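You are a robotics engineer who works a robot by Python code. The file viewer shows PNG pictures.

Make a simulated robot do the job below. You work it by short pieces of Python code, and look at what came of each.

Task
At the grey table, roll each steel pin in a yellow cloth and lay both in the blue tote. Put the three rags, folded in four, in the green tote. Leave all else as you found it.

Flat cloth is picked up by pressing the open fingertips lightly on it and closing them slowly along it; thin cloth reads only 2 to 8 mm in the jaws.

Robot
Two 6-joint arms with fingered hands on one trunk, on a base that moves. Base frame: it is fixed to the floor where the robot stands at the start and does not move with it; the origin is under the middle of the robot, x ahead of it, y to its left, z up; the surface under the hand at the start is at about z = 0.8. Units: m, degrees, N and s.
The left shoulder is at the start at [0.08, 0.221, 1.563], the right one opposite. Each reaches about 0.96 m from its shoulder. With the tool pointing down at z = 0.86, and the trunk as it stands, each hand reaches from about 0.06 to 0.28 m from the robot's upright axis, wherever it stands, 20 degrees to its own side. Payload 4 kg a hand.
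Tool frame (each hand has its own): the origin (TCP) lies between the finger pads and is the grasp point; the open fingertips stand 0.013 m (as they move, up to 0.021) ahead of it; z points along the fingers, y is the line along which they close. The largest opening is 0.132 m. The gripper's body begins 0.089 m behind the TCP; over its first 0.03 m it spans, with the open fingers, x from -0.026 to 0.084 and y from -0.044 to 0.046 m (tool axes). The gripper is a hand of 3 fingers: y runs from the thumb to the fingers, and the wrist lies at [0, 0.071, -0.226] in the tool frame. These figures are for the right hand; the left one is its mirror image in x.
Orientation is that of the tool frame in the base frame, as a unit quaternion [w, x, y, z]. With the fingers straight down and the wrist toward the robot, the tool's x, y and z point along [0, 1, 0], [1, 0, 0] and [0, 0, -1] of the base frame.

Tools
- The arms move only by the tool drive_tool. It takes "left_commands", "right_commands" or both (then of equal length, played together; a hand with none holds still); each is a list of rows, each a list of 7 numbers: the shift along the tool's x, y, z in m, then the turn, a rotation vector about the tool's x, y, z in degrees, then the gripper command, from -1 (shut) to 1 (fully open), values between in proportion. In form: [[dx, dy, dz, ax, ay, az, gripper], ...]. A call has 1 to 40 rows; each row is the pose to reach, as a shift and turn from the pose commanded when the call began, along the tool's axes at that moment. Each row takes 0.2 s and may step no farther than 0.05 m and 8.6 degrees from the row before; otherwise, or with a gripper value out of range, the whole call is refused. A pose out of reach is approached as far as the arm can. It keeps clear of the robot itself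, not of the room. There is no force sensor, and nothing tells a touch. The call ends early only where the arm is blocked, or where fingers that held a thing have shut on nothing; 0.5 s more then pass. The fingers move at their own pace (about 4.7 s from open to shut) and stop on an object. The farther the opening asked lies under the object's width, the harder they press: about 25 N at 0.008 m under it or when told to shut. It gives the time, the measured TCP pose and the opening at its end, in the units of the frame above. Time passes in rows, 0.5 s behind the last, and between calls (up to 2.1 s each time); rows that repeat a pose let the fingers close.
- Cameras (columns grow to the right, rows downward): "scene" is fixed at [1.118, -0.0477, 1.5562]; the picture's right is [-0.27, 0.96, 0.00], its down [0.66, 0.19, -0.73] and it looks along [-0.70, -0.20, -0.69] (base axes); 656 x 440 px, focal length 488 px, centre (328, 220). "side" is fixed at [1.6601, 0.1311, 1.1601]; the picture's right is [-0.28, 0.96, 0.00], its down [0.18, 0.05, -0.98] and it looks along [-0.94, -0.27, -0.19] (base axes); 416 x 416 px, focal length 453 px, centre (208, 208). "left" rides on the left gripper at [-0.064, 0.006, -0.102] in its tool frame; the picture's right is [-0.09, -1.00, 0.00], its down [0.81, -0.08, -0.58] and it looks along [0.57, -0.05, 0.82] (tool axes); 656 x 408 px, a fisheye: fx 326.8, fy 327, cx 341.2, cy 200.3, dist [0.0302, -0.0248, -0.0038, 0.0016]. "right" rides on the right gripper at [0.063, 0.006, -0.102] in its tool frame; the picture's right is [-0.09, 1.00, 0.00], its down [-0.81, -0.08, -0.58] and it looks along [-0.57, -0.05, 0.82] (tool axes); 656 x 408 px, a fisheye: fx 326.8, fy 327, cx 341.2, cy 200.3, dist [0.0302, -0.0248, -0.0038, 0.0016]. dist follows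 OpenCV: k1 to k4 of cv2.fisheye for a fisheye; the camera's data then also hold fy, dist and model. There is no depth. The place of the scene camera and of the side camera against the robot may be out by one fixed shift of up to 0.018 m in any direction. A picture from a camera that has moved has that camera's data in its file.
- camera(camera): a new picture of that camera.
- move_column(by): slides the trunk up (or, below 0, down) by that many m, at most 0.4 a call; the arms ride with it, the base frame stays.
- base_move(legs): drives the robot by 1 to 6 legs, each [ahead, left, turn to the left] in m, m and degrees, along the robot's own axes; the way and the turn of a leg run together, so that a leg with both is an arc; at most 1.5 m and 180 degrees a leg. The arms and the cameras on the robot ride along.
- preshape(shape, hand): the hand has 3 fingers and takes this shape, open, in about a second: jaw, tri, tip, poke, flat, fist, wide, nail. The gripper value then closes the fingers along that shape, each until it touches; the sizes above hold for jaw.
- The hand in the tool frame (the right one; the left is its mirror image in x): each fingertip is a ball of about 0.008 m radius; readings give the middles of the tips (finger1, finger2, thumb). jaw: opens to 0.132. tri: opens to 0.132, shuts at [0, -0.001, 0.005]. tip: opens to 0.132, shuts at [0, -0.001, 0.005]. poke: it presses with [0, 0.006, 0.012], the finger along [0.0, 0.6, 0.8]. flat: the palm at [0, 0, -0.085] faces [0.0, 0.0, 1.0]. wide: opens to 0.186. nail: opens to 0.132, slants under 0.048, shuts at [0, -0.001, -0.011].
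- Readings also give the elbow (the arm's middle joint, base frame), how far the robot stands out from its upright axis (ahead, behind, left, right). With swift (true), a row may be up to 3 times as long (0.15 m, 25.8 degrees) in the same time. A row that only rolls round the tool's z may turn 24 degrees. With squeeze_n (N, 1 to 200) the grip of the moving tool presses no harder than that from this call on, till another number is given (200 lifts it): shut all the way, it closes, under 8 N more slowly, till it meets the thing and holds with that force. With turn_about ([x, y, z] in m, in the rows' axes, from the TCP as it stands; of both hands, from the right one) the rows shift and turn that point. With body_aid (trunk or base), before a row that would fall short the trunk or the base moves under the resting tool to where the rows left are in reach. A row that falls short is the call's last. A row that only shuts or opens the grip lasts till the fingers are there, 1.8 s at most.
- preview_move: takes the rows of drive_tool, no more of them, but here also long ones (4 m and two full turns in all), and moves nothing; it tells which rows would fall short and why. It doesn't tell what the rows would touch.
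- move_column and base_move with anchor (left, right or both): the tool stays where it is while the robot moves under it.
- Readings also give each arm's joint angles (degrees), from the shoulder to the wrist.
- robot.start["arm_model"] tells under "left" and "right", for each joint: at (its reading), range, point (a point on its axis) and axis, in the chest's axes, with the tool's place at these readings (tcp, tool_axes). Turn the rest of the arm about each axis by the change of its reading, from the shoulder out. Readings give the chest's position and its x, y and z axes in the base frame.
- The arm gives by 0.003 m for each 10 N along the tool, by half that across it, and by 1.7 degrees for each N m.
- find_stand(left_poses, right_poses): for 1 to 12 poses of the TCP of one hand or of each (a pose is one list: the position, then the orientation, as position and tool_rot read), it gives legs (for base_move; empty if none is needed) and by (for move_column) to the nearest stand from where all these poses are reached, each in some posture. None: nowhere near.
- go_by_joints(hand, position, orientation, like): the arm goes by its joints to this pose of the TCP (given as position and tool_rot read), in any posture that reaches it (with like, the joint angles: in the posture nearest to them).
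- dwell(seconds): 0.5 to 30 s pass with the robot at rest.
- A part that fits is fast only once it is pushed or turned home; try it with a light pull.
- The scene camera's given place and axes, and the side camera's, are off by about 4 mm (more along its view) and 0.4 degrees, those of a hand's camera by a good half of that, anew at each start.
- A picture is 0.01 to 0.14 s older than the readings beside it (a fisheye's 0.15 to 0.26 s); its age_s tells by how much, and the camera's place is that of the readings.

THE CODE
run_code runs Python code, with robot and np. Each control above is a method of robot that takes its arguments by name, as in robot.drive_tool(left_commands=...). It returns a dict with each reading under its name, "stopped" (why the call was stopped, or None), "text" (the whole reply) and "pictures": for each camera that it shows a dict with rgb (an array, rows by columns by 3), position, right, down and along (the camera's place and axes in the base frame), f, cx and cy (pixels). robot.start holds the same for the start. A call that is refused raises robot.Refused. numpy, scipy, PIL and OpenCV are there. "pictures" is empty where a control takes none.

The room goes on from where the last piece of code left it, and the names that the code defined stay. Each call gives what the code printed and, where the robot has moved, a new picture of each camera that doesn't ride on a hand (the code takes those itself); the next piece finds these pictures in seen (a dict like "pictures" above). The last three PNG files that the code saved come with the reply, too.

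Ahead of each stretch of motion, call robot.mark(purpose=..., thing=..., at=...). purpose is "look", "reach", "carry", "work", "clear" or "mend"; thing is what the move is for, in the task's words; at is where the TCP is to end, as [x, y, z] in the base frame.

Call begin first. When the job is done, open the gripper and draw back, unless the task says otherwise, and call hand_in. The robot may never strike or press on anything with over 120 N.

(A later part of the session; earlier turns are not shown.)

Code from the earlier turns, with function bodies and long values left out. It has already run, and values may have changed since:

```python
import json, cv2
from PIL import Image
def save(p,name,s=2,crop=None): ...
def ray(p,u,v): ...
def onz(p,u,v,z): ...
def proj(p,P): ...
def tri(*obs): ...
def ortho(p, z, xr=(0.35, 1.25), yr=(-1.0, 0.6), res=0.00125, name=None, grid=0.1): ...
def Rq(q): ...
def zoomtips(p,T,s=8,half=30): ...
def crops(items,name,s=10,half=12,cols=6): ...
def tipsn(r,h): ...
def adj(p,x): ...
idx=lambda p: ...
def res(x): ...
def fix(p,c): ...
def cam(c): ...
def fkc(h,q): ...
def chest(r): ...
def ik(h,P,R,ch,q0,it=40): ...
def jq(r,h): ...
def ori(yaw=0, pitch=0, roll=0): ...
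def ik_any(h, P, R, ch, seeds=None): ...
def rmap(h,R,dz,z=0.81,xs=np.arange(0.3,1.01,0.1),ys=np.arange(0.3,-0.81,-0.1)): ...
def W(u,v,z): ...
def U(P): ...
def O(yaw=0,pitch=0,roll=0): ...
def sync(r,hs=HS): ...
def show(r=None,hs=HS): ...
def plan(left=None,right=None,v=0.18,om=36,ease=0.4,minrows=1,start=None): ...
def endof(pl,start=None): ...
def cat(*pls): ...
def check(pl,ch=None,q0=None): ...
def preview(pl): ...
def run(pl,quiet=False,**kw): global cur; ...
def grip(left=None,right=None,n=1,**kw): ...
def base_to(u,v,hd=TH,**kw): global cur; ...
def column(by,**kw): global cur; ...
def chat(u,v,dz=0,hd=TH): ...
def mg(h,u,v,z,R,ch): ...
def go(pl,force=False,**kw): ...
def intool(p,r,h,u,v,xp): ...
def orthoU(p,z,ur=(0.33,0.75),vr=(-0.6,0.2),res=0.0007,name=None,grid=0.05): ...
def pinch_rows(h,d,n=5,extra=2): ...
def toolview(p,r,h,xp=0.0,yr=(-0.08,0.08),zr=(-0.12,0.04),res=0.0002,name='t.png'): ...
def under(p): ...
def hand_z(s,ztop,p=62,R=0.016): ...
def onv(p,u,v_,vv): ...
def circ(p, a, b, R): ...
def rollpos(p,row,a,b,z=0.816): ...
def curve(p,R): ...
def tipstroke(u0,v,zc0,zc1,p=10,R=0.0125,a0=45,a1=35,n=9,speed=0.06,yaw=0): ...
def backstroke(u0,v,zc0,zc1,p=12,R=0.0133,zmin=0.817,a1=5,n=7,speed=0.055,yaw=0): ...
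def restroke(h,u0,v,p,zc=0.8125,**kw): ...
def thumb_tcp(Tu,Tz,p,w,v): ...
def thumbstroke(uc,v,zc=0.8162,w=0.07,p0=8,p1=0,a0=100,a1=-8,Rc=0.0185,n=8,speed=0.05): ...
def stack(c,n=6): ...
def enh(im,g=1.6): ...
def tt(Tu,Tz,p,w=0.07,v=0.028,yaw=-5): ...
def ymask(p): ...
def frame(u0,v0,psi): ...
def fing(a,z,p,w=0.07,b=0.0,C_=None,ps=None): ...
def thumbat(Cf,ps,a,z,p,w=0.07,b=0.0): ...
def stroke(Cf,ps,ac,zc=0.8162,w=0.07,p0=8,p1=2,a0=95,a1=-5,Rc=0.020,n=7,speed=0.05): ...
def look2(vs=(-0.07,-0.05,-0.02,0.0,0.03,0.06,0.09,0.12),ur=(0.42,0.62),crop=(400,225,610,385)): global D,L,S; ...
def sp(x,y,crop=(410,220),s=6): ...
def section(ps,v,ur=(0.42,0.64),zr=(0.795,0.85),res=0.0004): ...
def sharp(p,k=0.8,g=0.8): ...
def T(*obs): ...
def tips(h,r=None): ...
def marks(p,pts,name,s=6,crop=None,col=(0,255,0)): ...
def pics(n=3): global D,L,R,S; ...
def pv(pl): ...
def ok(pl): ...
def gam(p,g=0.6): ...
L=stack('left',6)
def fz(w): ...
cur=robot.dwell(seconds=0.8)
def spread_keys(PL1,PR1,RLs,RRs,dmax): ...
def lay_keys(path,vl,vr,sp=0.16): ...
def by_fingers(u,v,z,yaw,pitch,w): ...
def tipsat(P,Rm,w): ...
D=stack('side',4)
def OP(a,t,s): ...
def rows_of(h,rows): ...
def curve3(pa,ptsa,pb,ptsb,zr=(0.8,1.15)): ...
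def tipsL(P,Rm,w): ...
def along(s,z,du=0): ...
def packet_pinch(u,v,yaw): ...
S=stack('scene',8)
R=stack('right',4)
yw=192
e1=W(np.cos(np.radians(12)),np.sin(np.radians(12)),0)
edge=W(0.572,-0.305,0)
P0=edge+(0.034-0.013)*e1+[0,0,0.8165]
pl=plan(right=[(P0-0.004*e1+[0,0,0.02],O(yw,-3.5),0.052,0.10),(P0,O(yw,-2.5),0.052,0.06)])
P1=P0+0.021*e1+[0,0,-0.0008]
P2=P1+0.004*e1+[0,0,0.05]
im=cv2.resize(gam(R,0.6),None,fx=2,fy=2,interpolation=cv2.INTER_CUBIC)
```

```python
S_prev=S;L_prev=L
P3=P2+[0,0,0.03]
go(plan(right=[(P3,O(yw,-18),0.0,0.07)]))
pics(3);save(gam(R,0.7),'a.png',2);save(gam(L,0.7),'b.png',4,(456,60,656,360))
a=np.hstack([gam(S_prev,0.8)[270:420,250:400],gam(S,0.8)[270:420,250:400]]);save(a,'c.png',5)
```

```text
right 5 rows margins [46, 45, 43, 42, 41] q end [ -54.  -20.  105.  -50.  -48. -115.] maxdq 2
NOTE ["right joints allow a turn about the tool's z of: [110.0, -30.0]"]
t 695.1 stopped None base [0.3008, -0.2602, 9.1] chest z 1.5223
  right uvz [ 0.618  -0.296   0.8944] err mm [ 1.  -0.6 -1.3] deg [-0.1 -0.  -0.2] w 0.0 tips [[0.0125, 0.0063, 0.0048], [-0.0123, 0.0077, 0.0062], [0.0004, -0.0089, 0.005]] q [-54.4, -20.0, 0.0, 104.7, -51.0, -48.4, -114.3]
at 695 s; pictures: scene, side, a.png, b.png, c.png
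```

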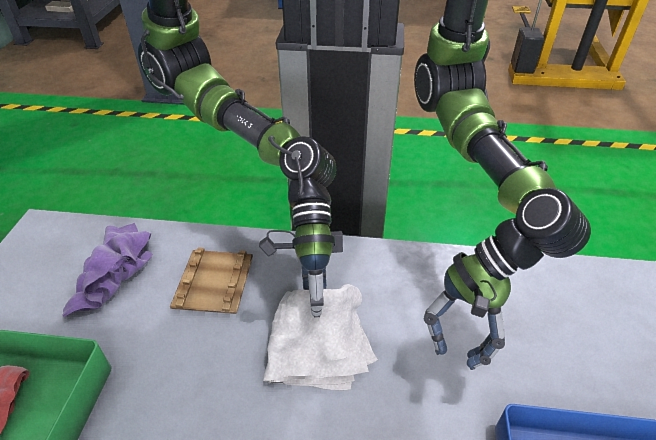

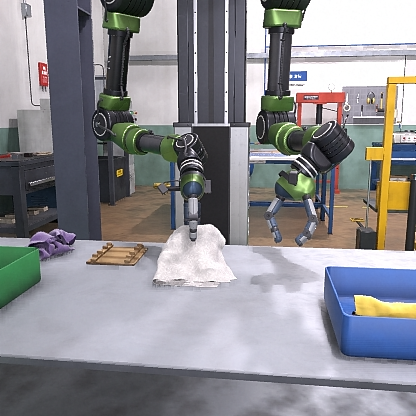

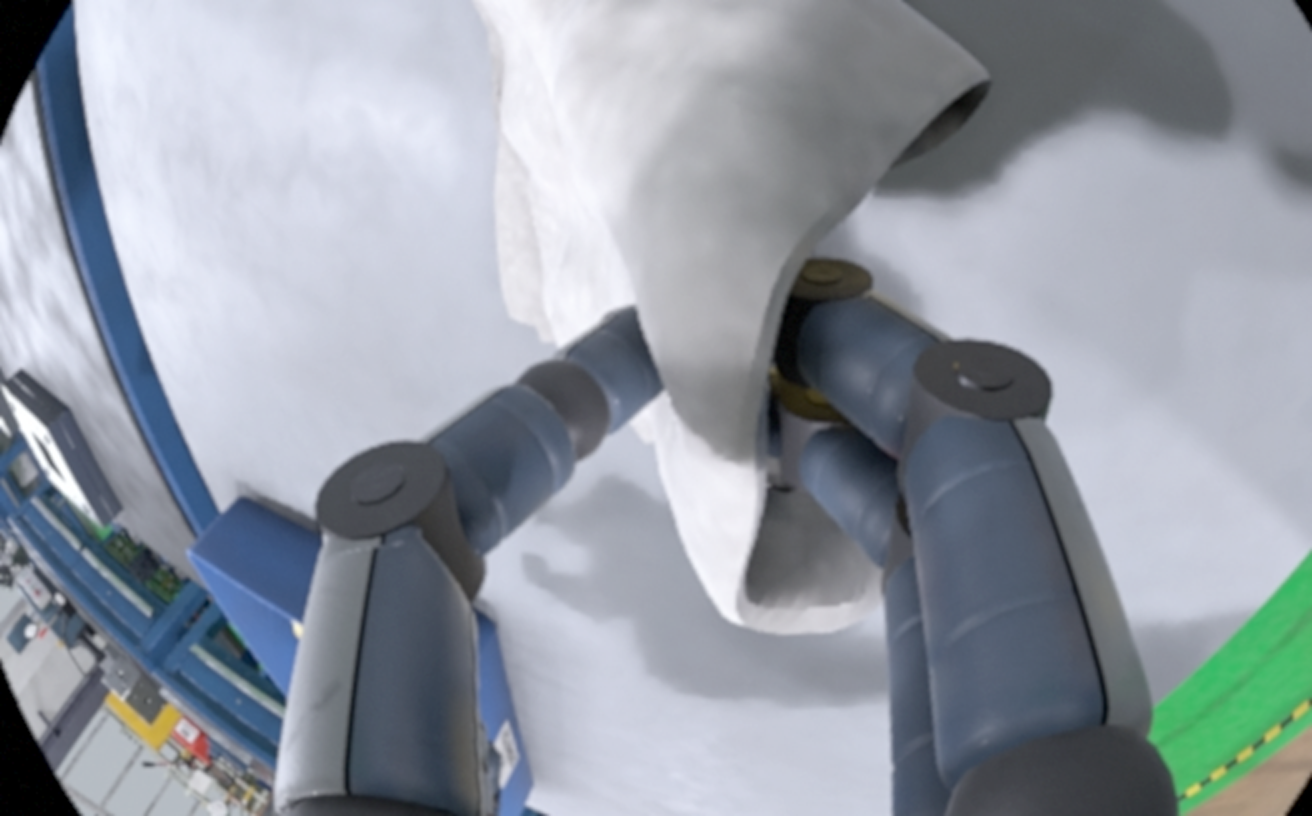

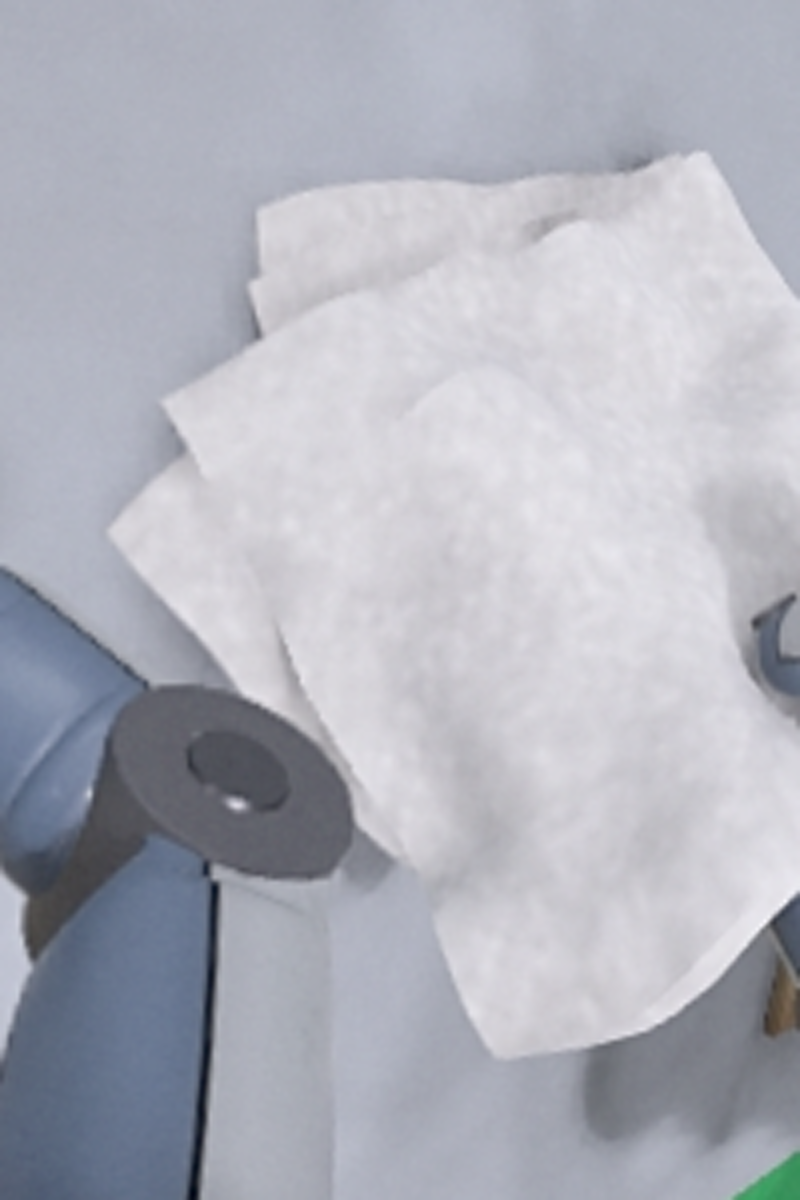

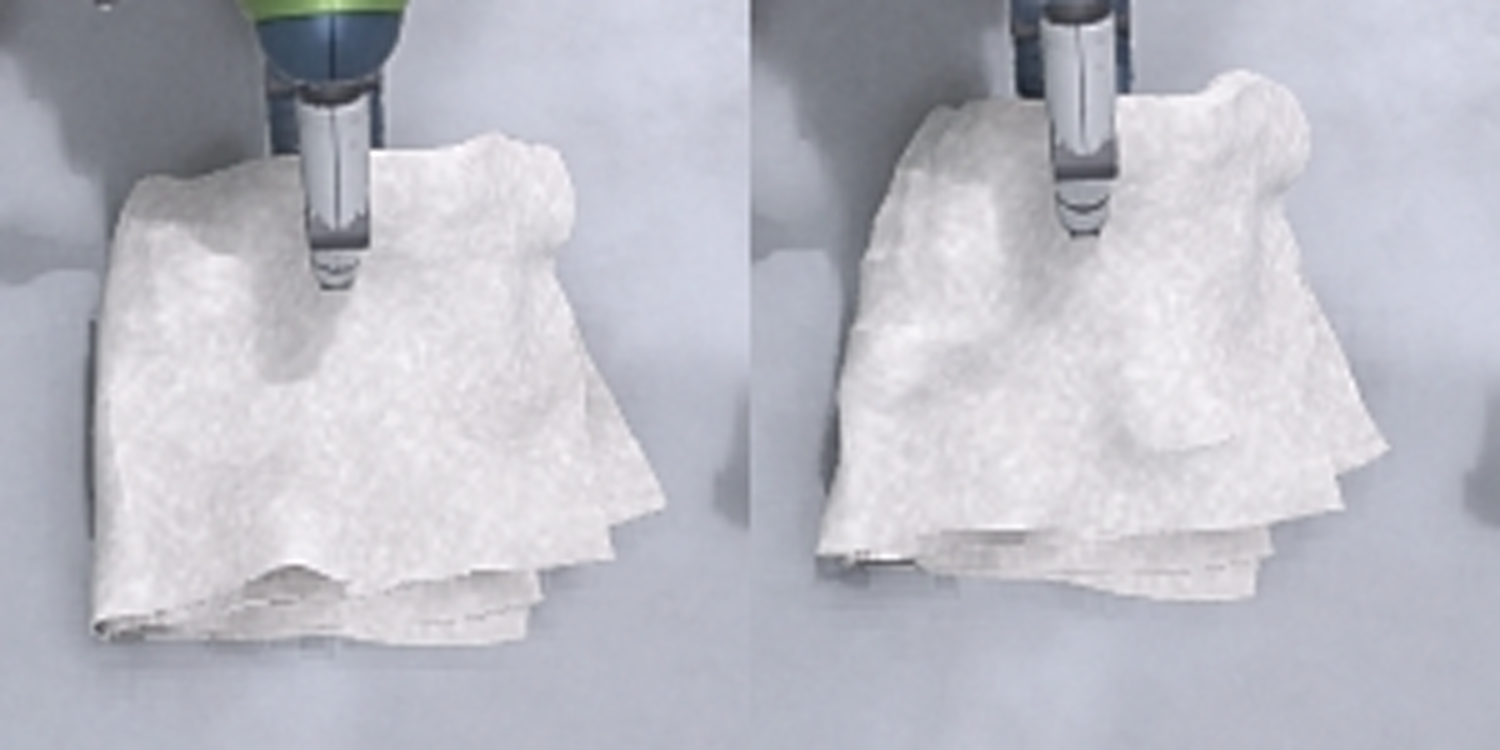

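```python
def fakecam(h,P,Rm):
    ref=L if h=='left' else R
    Pc,Rc=np.array(cur[h+'_position']),Rq(cur[h+'_tool_rot'])
    p=dict(ref);M=Rm@Rc.T
    p['position']=P+M@(ref['position']-Pc)
    for k in ('right','down','along'): p[k]=M@np.array(ref[k])
    return p
pts=[W(0.618,-0.296,0.89),W(0.61,-0.25,0.81),W(0.60,-0.38,0.85),W(0.62,-0.30,0.805)]
for P,Rm in [(W(0.55,-0.16,0.86),O(76,-25,-25)),(W(0.56,-0.17,0.85),O(90,-35,-35)),(W(0.56,-0.18,0.85),O(100,-35,-35)),(W(0.56,-0.17,0.85),O(76,-35,-35))]:
    p=fakecam('left',P,Rm);print(U(p['position']).round(3),[proj(p,q).round().tolist() for q in pts])
    check(plan(left=[(P,Rm)]))
```

```text
[ 0.577 -0.111  0.966] [[566.0, 20.0], [417.0, 46.0], [567.0, 64.0], [462.0, 37.0]]
left 7 rows margins [18, 17, 16, 15, 13, 12, 11] q end [  29.  -26.   96.   61. -103.   38.] maxdq 4
[ 0.553 -0.098  0.946] [[550.0, 110.0], [404.0, 116.0], [533.0, 162.0], [443.0, 121.0]]
left 8 rows margins [19, 20, 22, 23, 23, 21, 19, 18] q end [ 39. -29.  87.  76. -96.  28.] maxdq 6
[ 0.541 -0.11   0.946] [[550.0, 143.0], [401.0, 135.0], [529.0, 202.0], [441.0, 148.0]]
left 9 rows margins [19, 22, 25, 29, 31, 33, 33, 31, 31] q end [ 31. -34.  89.  86. -81.  27.] maxdq 6
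[ 0.571 -0.098  0.946] [[537.0, 55.0], [390.0, 83.0], [527.0, 101.0], [429.0, 77.0]]
left 8 rows margins [18, 18, 17, 16, 14, 11, 9, 8] q end [  36.  -23.   84.   70. -107.   28.] maxdq 5
at 695 s; pictures: none, as the robot has not moved
```

```python
P=W(0.565,-0.15,0.86)
robot.mark(purpose='look',thing='white rag, underside of the pinch',at=list(map(float,P)))
go(plan(left=[(P,O(90,-35,-35),0.03)],om=45))
pics(3);save(gam(L,0.6),'a.png',2);save(gam(L,0.5),'b.png',4,(380,0,656,260))
```

```text
left 7 rows margins [19, 20, 21, 20, 18, 15, 13] q end [  44.  -28.   89.   73. -101.   29.] maxdq 7
left hand would fall short: row 4, 5, 6, 7 (row 4: the arm would meet the robot's body; short by 0.004 m and 1.0 degrees; the last pose is in reach with the trunk moved by 0.05 m; with body_aid the robot looks for a place from which the rows are in reach)
left fingertips at the last pose, as now bent (base frame): [[0.59, -0.039, 0.848], [0.573, -0.051, 0.836], [0.586, -0.083, 0.87]]
Traceback (most recent call last):
  File "code293", line 3, in <module>
    go(plan(left=[(P,O(90,-35,-35),0.03)],om=45))
    ~~^^^^^^^^^^^^^^^^^^^^^^^^^^^^^^^^^^^^^^^^^^^
  File "code13", line 6, in go
    print(pv);raise RuntimeError('preview')
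              ^^^^^^^^^^^^^^^^^^^^^^^^^^^^^
RuntimeError: preview
at 695 s; pictures: scene, side
```

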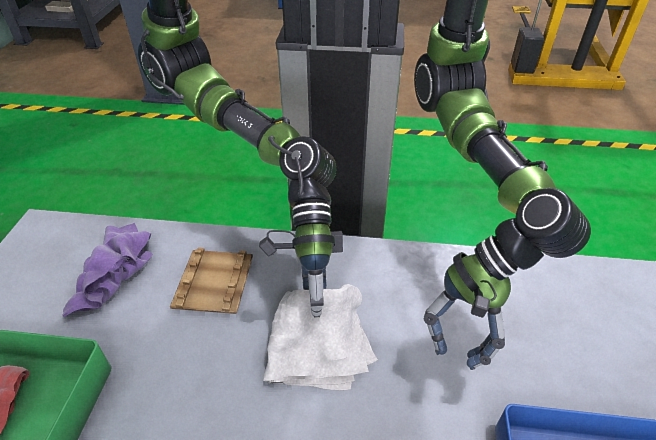

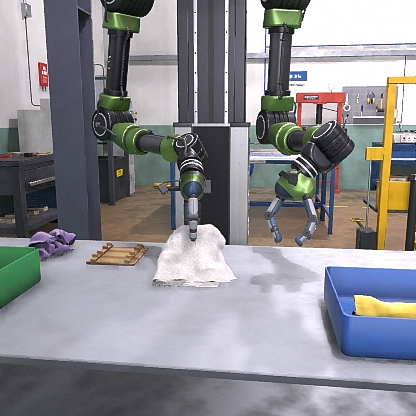

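```python
def pv(pl):
    t=robot.preview_move(**{h+'_commands':rows_of(h,pl[h][:40]) for h in pl})['text']
    return [l[:170] for l in t.split('\n') if 'would fall short' in l] or 'ok'
for a in [((0.53,-0.16,0.855),(100,-35,-10)),((0.55,-0.17,0.855),(115,-30,-10)),((0.56,-0.18,0.85),(125,-30,-10)),((0.55,-0.16,0.85),(110,-35,-15)),((0.57,-0.17,0.85),(110,-35,-20))]:
    P,Rm=W(*a[0]),O(*a[1])
    p=fakecam('left',P,Rm);print(a,U(p['position']).round(3),[proj(p,q).round().tolist() for q in pts])
    pl=plan(left=[(P,Rm)],om=45);check(pl);print(pv(pl))
```

```text
((0.53, -0.16, 0.855), (100, -35, -10)) [ 0.562 -0.086  0.944] [[580.0, 74.0], [438.0, 41.0], [551.0, 111.0], [473.0, 51.0]]
left 8 rows margins [18, 18, 18, 18, 17, 15, 13, 12] q end [  38.  -28.   94.   68. -102.   52.] maxdq 4
["left hand would fall short: row 6, 7, 8 (row 6: the arm would meet the robot's body; short by 0.034 m and 7.0 degrees; the last pose is in reach with the trunk moved by 0"]
((0.55, -0.17, 0.855), (115, -30, -10)) [ 0.565 -0.097  0.949] [[574.0, 166.0], [438.0, 109.0], [541.0, 200.0], [474.0, 126.0]]
left 8 rows margins [19, 21, 25, 29, 33, 34, 32, 31] q end [ 25. -34. 100.  75. -76.  59.] maxdq 5
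["left hand would fall short: row 4, 5, 6, 7, 8 (row 4: the arm would meet the robot's body; short by 0.008 m and 2.0 degrees; no clear posture reaches the last pose from h"]
((0.56, -0.18, 0.85), (125, -30, -10)) [ 0.562 -0.106  0.944] [[559.0, 215.0], [425.0, 141.0], [519.0, 248.0], [459.0, 164.0]]
left 9 rows margins [19, 23, 28, 33, 38, 34, 31, 29, 29] q end [ 11. -37.  99.  85. -54.  61.] maxdq 7
["left hand would fall short: row 4, 5, 6, 7, 8, 9 (row 4: the arm would meet the robot's body; short by 0.007 m and 2.0 degrees; the last pose is in reach with the trunk m"]
((0.55, -0.16, 0.85), (110, -35, -15)) [ 0.559 -0.083  0.942] [[569.0, 153.0], [435.0, 112.0], [536.0, 189.0], [467.0, 125.0]]
left 8 rows margins [19, 21, 23, 25, 27, 27, 26, 26] q end [ 37. -32.  94.  75. -89.  49.] maxdq 5
["left hand would fall short: row 5, 6, 7, 8 (row 5: the arm would meet the robot's body; short by 0.03 m and 8.0 degrees; no clear posture reaches the last pose from here;"]
((0.57, -0.17, 0.85), (110, -35, -20)) [ 0.569 -0.095  0.944] [[556.0, 184.0], [414.0, 146.0], [525.0, 220.0], [450.0, 157.0]]
left 8 rows margins [19, 22, 26, 29, 33, 35, 34, 33] q end [ 28. -32.  93.  82. -78.  46.] maxdq 7
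["left hand would fall short: row 4, 5, 6, 7, 8 (row 4: the arm would meet the robot's body; short by 0.004 m and 1.0 degrees; no clear posture reaches the last pose from h"]
at 695 s; pictures: scene, side
```

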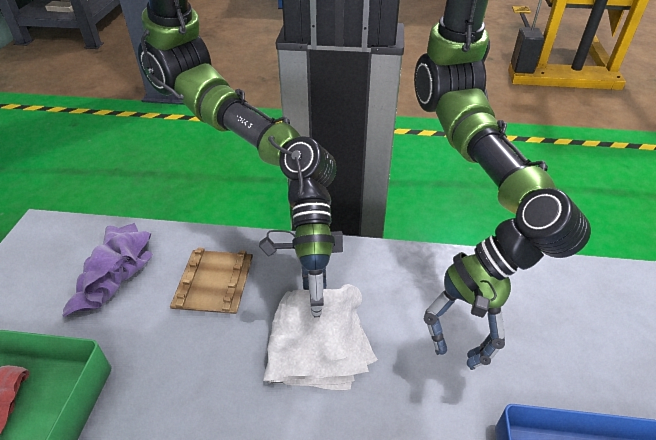

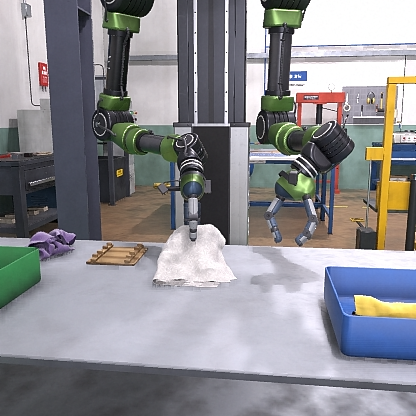

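```python
for a in [((0.58,-0.15,0.85),(90,-45,-20)),((0.57,-0.12,0.85),(90,-45,-15)),((0.56,-0.10,0.85),(95,-40,-10)),((0.55,-0.18,0.85),(76,-35,-20)),((0.56,-0.18,0.84),(76,-30,-35)),((0.59,-0.18,0.84),(85,-30,-35)),((0.60,-0.18,0.84),(100,-25,-35)),((0.60,-0.18,0.835),(110,-10,-45))]:
    P,Rm=W(*a[0]),O(*a[1])
    p=fakecam('left',P,Rm);print(a,U(p['position']).round(3),[proj(p,q).round().tolist() for q in pts])
    pl=plan(left=[(P,Rm)],om=45);check(pl);print(pv(pl))
```

```text
((0.58, -0.15, 0.85), (90, -45, -20)) [ 0.605 -0.064  0.93 ] [[535.0, 122.0], [401.0, 113.0], [507.0, 141.0], [431.0, 106.0]]
left 8 rows margins [18, 17, 16, 14, 11, 9, 7, 6] q end [  38.  -17.   77.   75. -108.   44.] maxdq 6
ok
((0.57, -0.12, 0.85), (90, -45, -15)) [ 0.605 -0.036  0.928] [[548.0, 102.0], [427.0, 89.0], [518.0, 118.0], [451.0, 82.0]]
left 8 rows margins [17, 16, 13, 9, 6, 2, 0, 0] q end [  43.  -13.   75.   70. -116.   46.] maxdq 7
['left hand would fall short: row 8 (row 8: joint 5 at its end (1 is at the shoulder); short by 0.004 m and 1.0 degrees; the last pose is in reach with the trunk moved by 0']
((0.56, -0.1, 0.85), (95, -40, -10)) [ 0.598 -0.021  0.932] [[574.0, 108.0], [462.0, 85.0], [545.0, 122.0], [484.0, 81.0]]
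left 8 rows margins [18, 16, 13, 10, 6, 2, 0, 0] q end [  46.  -15.   81.   65. -116.   50.] maxdq 5
ok
((0.55, -0.18, 0.85), (76, -35, -20)) [ 0.591 -0.117  0.944] [[553.0, 12.0], [384.0, 29.0], [538.0, 50.0], [431.0, 18.0]]
left 8 rows margins [18, 17, 15, 13, 11, 9, 8, 7] q end [  27.  -20.   87.   67. -107.   43.] maxdq 4
ok
((0.56, -0.18, 0.84), (76, -30, -35)) [ 0.569 -0.116  0.942] [[560.0, 43.0], [400.0, 78.0], [551.0, 97.0], [445.0, 71.0]]
left 8 rows margins [18, 19, 19, 19, 18, 17, 16, 15] q end [ 31. -25.  86.  69. -99.  26.] maxdq 5
["left hand would fall short: row 6, 7, 8 (row 6: the arm would meet the robot's body; short by 0.012 m and 2.0 degrees; the last pose is in reach with the trunk moved by 0"]
((0.59, -0.18, 0.84), (85, -30, -35)) [ 0.589 -0.116  0.942] [[576.0, 134.0], [412.0, 149.0], [559.0, 174.0], [457.0, 141.0]]
left 7 rows margins [19, 21, 24, 26, 27, 28, 28] q end [ 25. -26.  86.  77. -87.  30.] maxdq 6
["left hand would fall short: row 5, 6, 7 (row 5: the arm would meet the robot's body; short by 0.017 m and 3.0 degrees; the last pose is in reach with the trunk moved by 0"]
((0.6, -0.18, 0.84), (100, -25, -35)) [ 0.584 -0.127  0.947] [[592.0, 212.0], [423.0, 200.0], [571.0, 256.0], [473.0, 203.0]]
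left 7 rows margins [20, 25, 33, 39, 36, 34, 34] q end [  9. -32.  92.  88. -57.  32.] maxdq 10
["left hand would fall short: row 4, 5, 6, 7 (row 4: the arm would meet the robot's body; short by 0.029 m and 7.0 degrees; another posture of the arm reaches the last pose"]
((0.6, -0.18, 0.835), (110, -10, -45)) [ 0.566 -0.166  0.949] [[647.0, 249.0], [457.0, 238.0], [631.0, 327.0], [521.0, 256.0]]
left 8 rows margins [20, 28, 40, 36, 33, 31, 1, -57] q end [-39. -33.  93. 222.  -7. -89.] maxdq 82
["left hand would fall short: row 7, 8 (row 7: the arm can't take that pose from this posture; short by 0.006 m and 1.0 degrees; another posture of the arm reaches the last"]
at 695 s; pictures: scene, side
```

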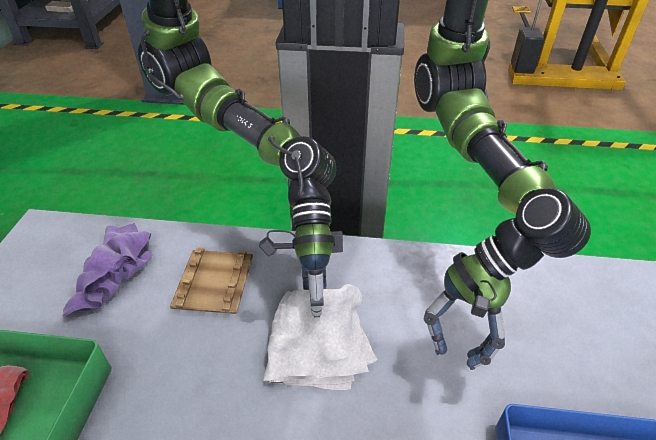

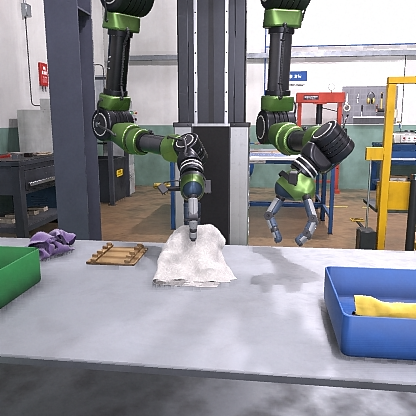

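```python
P=W(0.562,-0.165,0.85)
robot.mark(purpose='look',thing='white rag, underside of the pinch',at=list(map(float,P)))
go(plan(left=[(P,O(83,-40,-20),0.03)],om=45))
pics(3);save(gam(L,0.6),'a.png',2);save(gam(L,0.5),'b.png',4,(380,0,656,260))
```

```text
left 7 rows margins [18, 16, 14, 12, 9, 7, 6] q end [  33.  -19.   82.   71. -109.   43.] maxdq 6
NOTE ["left joints allow a turn about the tool's z of: [20.0, -30.0]"]
t 697.1 stopped None base [0.3008, -0.2602, 9.1] chest z 1.5223
  left uvz [ 0.5607 -0.1651  0.8495] err mm [-1.3 -0.1 -0.5] deg [0.  0.2 0.1] w 0.0284 tips [[-0.0123, 0.0237, 0.0047], [0.0123, 0.0231, 0.0062], [-0.0003, -0.0242, 0.0037]] q [33.7, -18.6, 0.0, 81.8, 70.3, -108.9, 42.9]
at 697 s; pictures: scene, side, a.png, b.png
```

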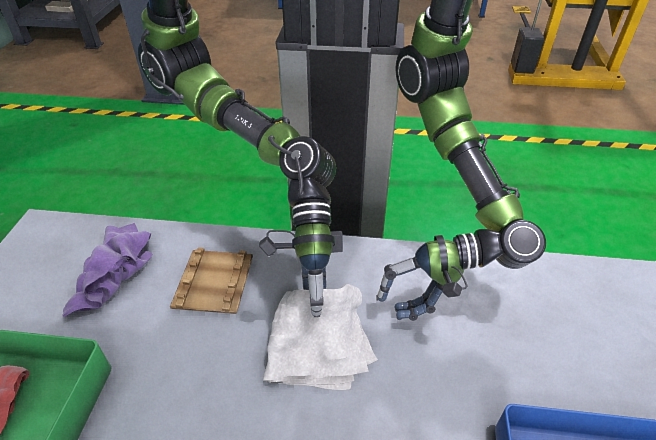

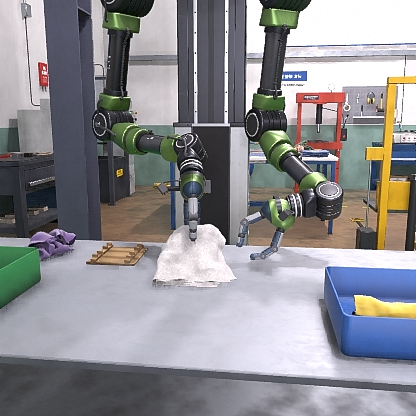

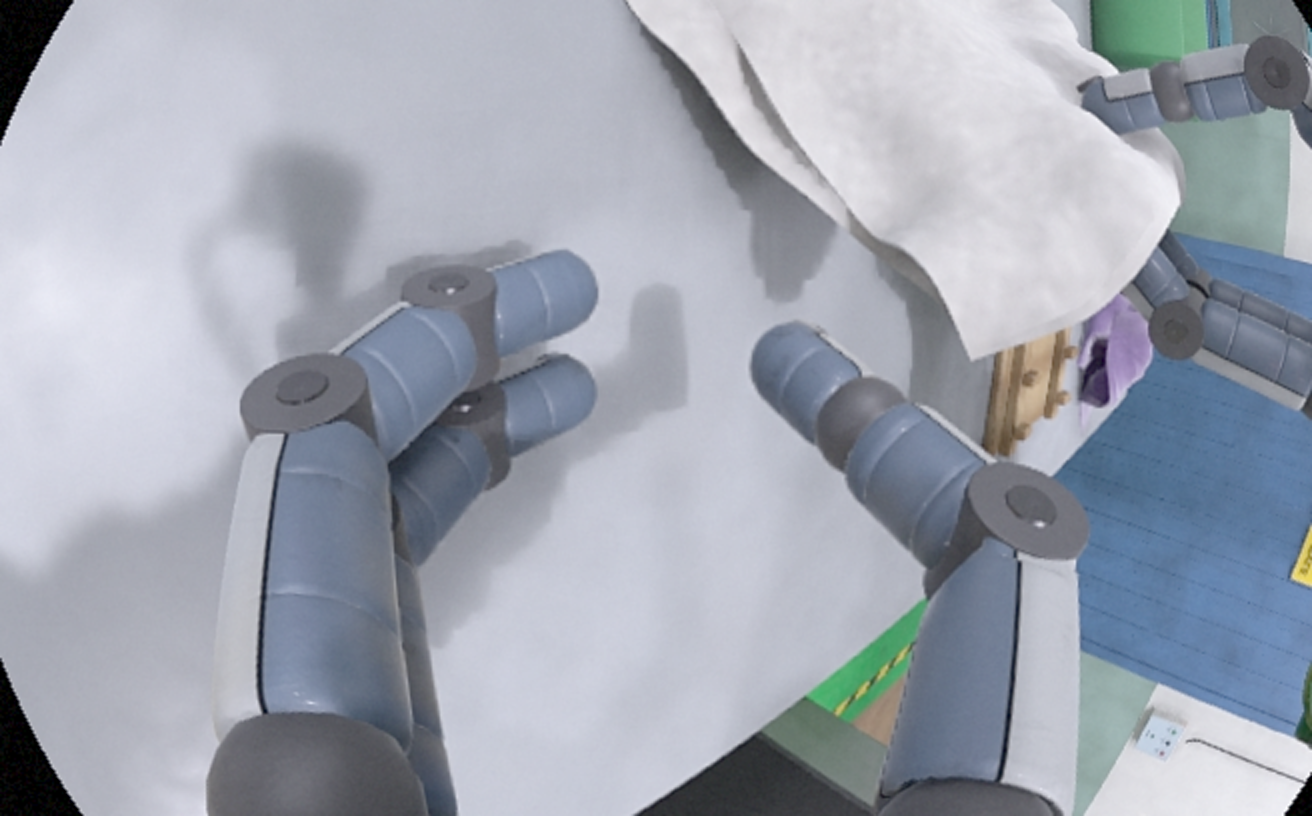

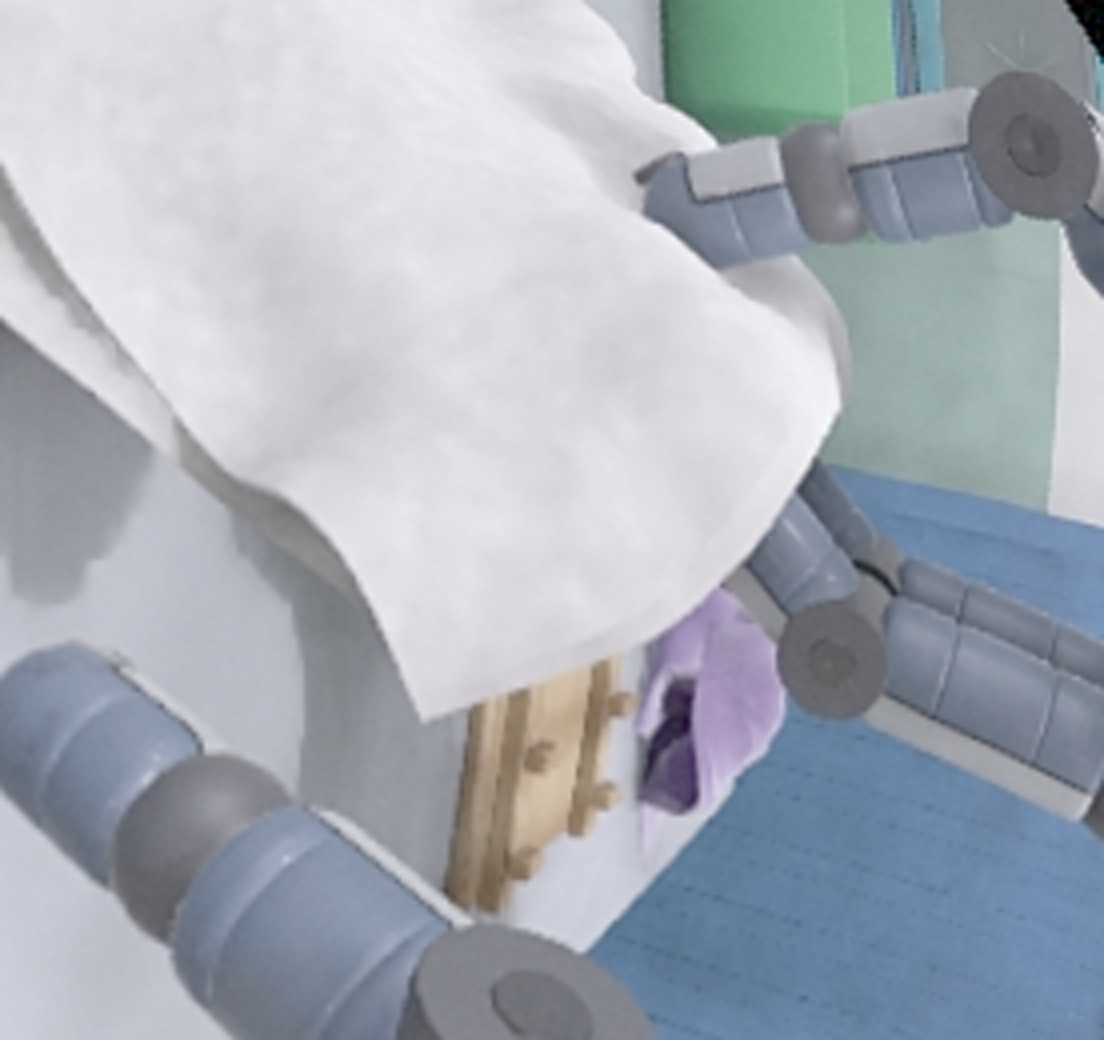

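```python
im=cv2.resize(gam(L,0.6),None,fx=2,fy=2,interpolation=cv2.INTER_CUBIC)
for du,c in ((0,(255,0,0)),(0.02,(0,255,0)),(0.04,(0,0,255)),(0.06,(255,0,255))):
    for t in np.linspace(-0.08,0.06,15):
        P=edge+du*e1+t*W(-0.208,0.978,0)+[0,0,0.804];x,y=proj(L,P)
        cv2.circle(im,(int(x*2),int(y*2)),3,c,-1)
Image.fromarray(im).save('a.png')
orthoU(dict(L,rgb=gam(L,0.7)),0.801,(0.45,0.72),(-0.45,-0.12),0.0004,'b.png',0.025)
```

```text
at 697 s; pictures: a.png, b.png
```

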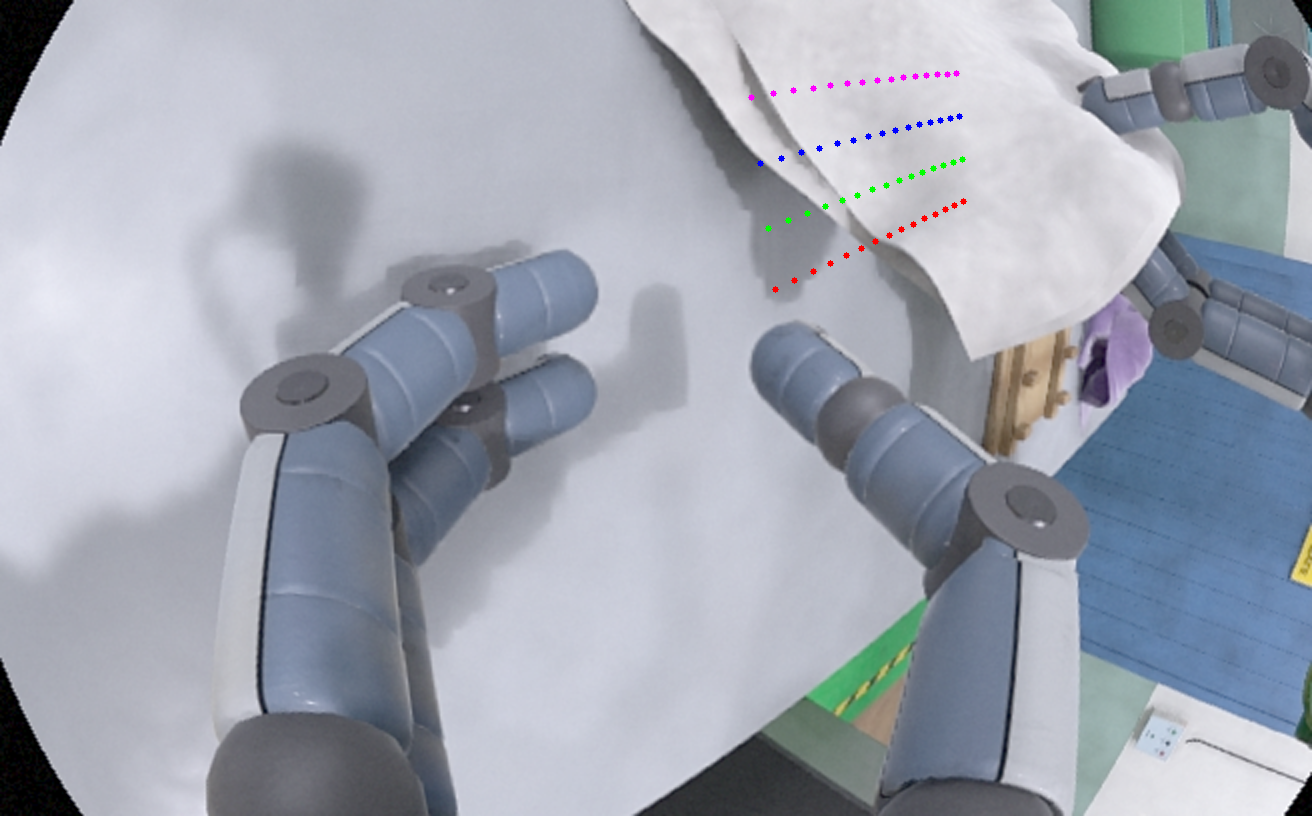

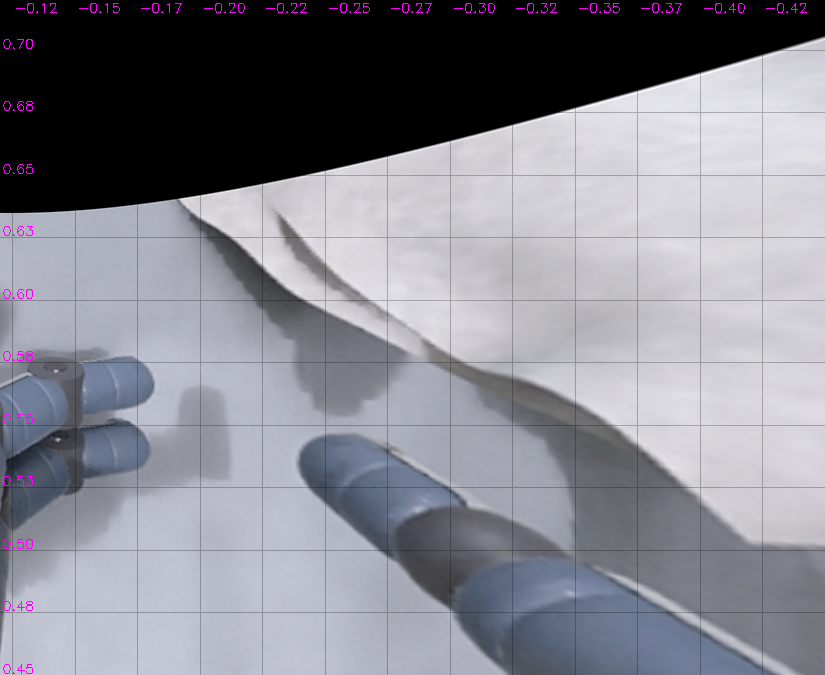

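```python
P4=P3+0.045*e1+[0,0,0.035]
robot.mark(purpose='carry',thing='white rag, folded in four',at=list(map(float,P4)))
go(plan(right=[(P4,O(yw,-18),0.0,0.08)]))
pics(3);save(gam(L,0.6),'a.png',2);save(gam(R,0.7),'b.png',2)
```

```text
right 6 rows margins [41, 41, 40, 39, 39, 39] q end [ -48.  -16.  108.  -42.  -48. -127.] maxdq 3
NOTE ["right joints allow a turn about the tool's z of: [110.0, -20.0]"]
t 698.8 stopped None base [0.3008, -0.2602, 9.1] chest z 1.5223
  right uvz [ 0.6612 -0.2866  0.9291] err mm [ 0.2 -0.6 -1.6] deg [-0.1 -0.  -0.2] w 0.0 tips [[0.0125, 0.0063, 0.0048], [-0.0123, 0.0077, 0.0062], [0.0004, -0.0089, 0.005]] q [-48.2, -15.5, 0.0, 107.1, -43.1, -48.6, -126.6]
at 699 s; pictures: scene, side, a.png, b.png
```

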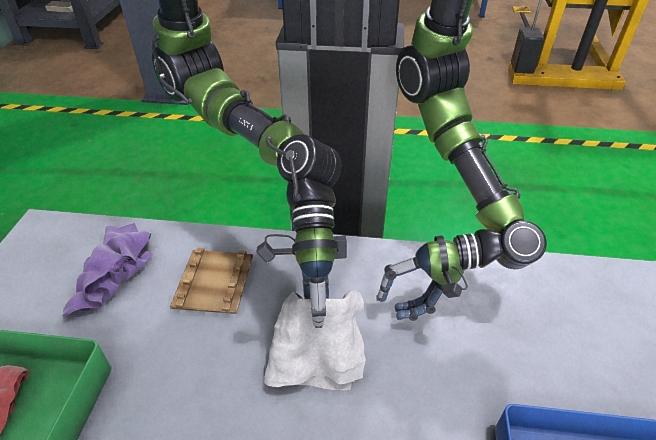

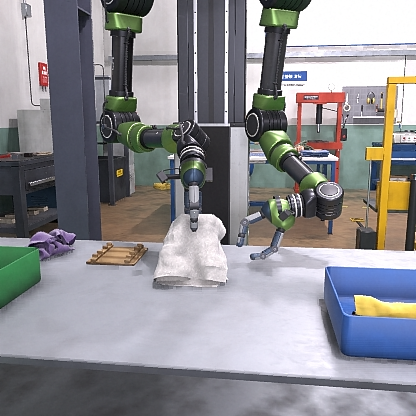

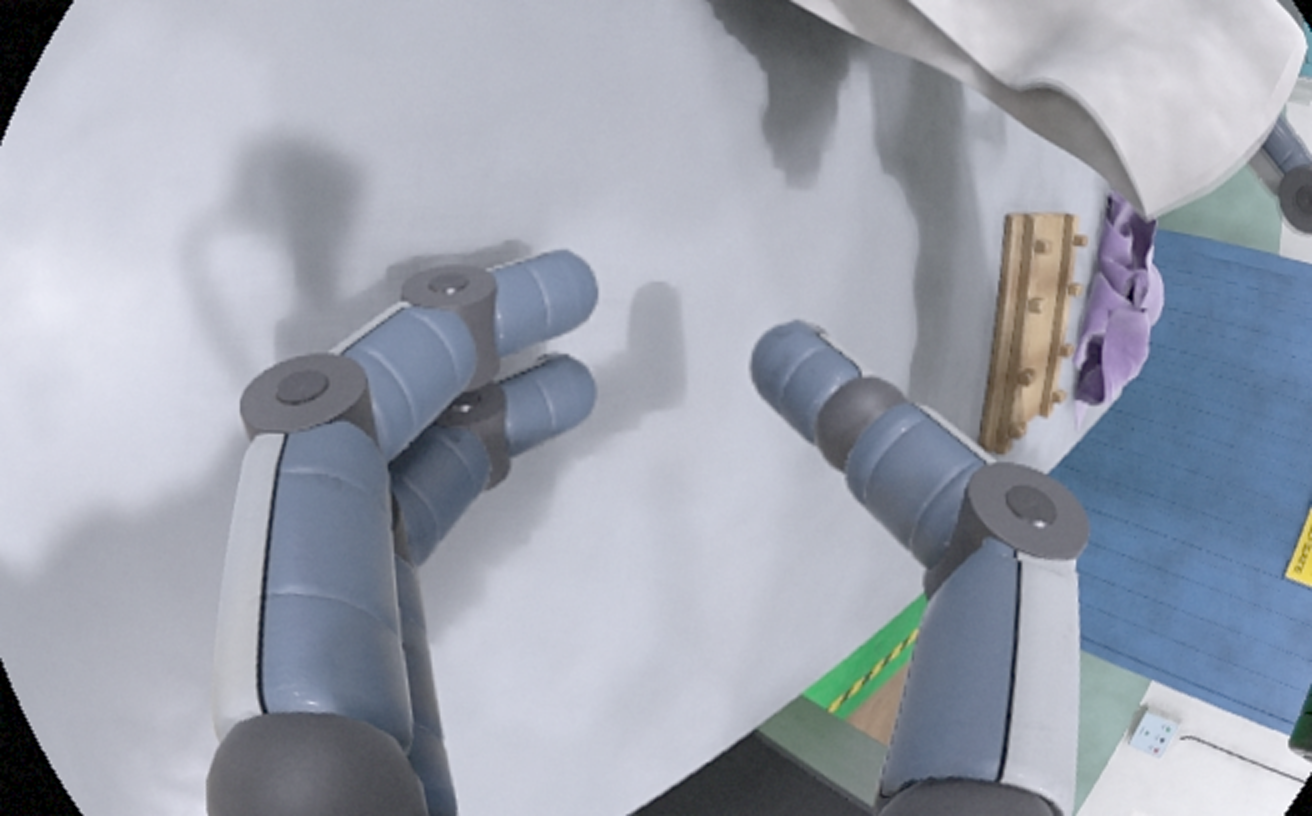

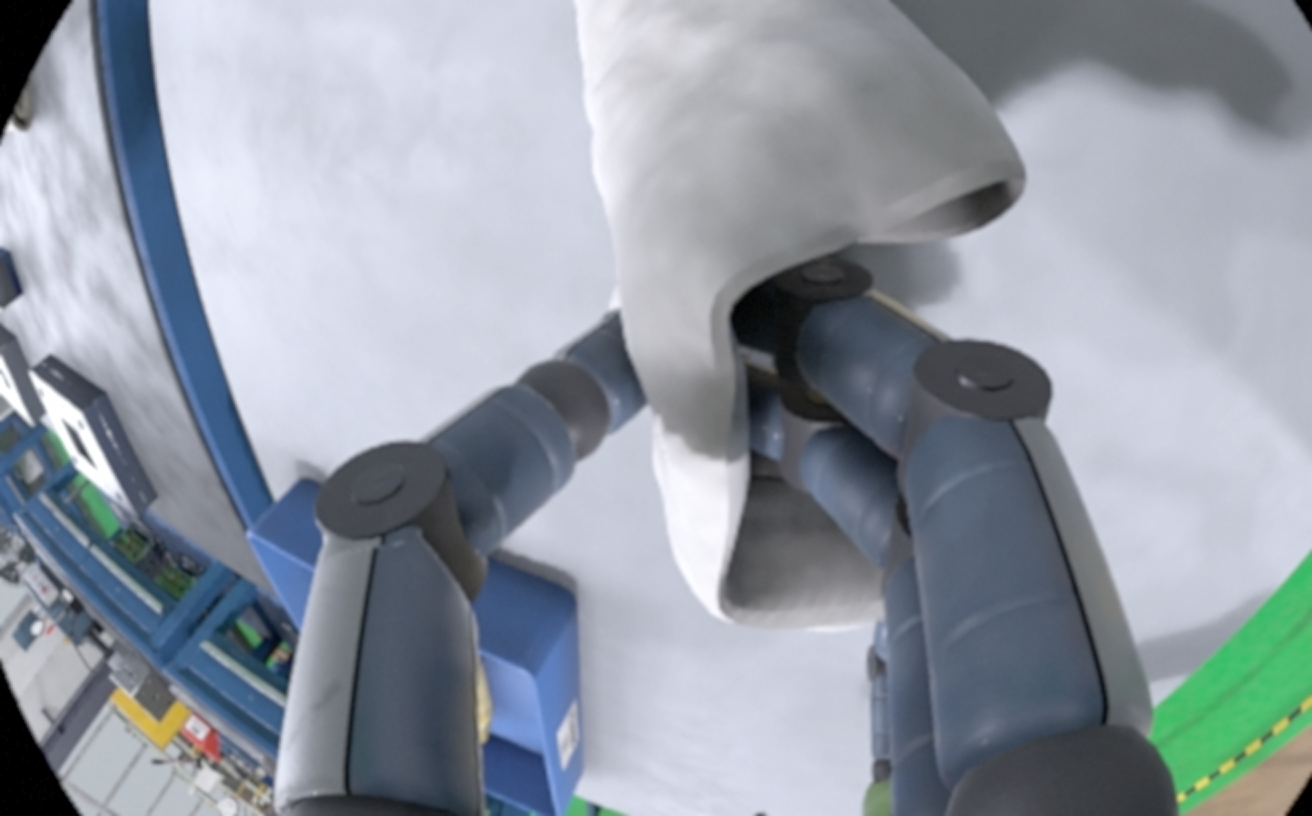

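```python
save(gam(D,1.3),'a.png',9,(140,200,245,300))
save(gam(S,1.3),'b.png',7,(250,275,390,405))
save(gam(R,0.4),'c.png',5,(320,60,540,330))
```

```text
at 699 s; pictures: a.png, b.png, c.png
```

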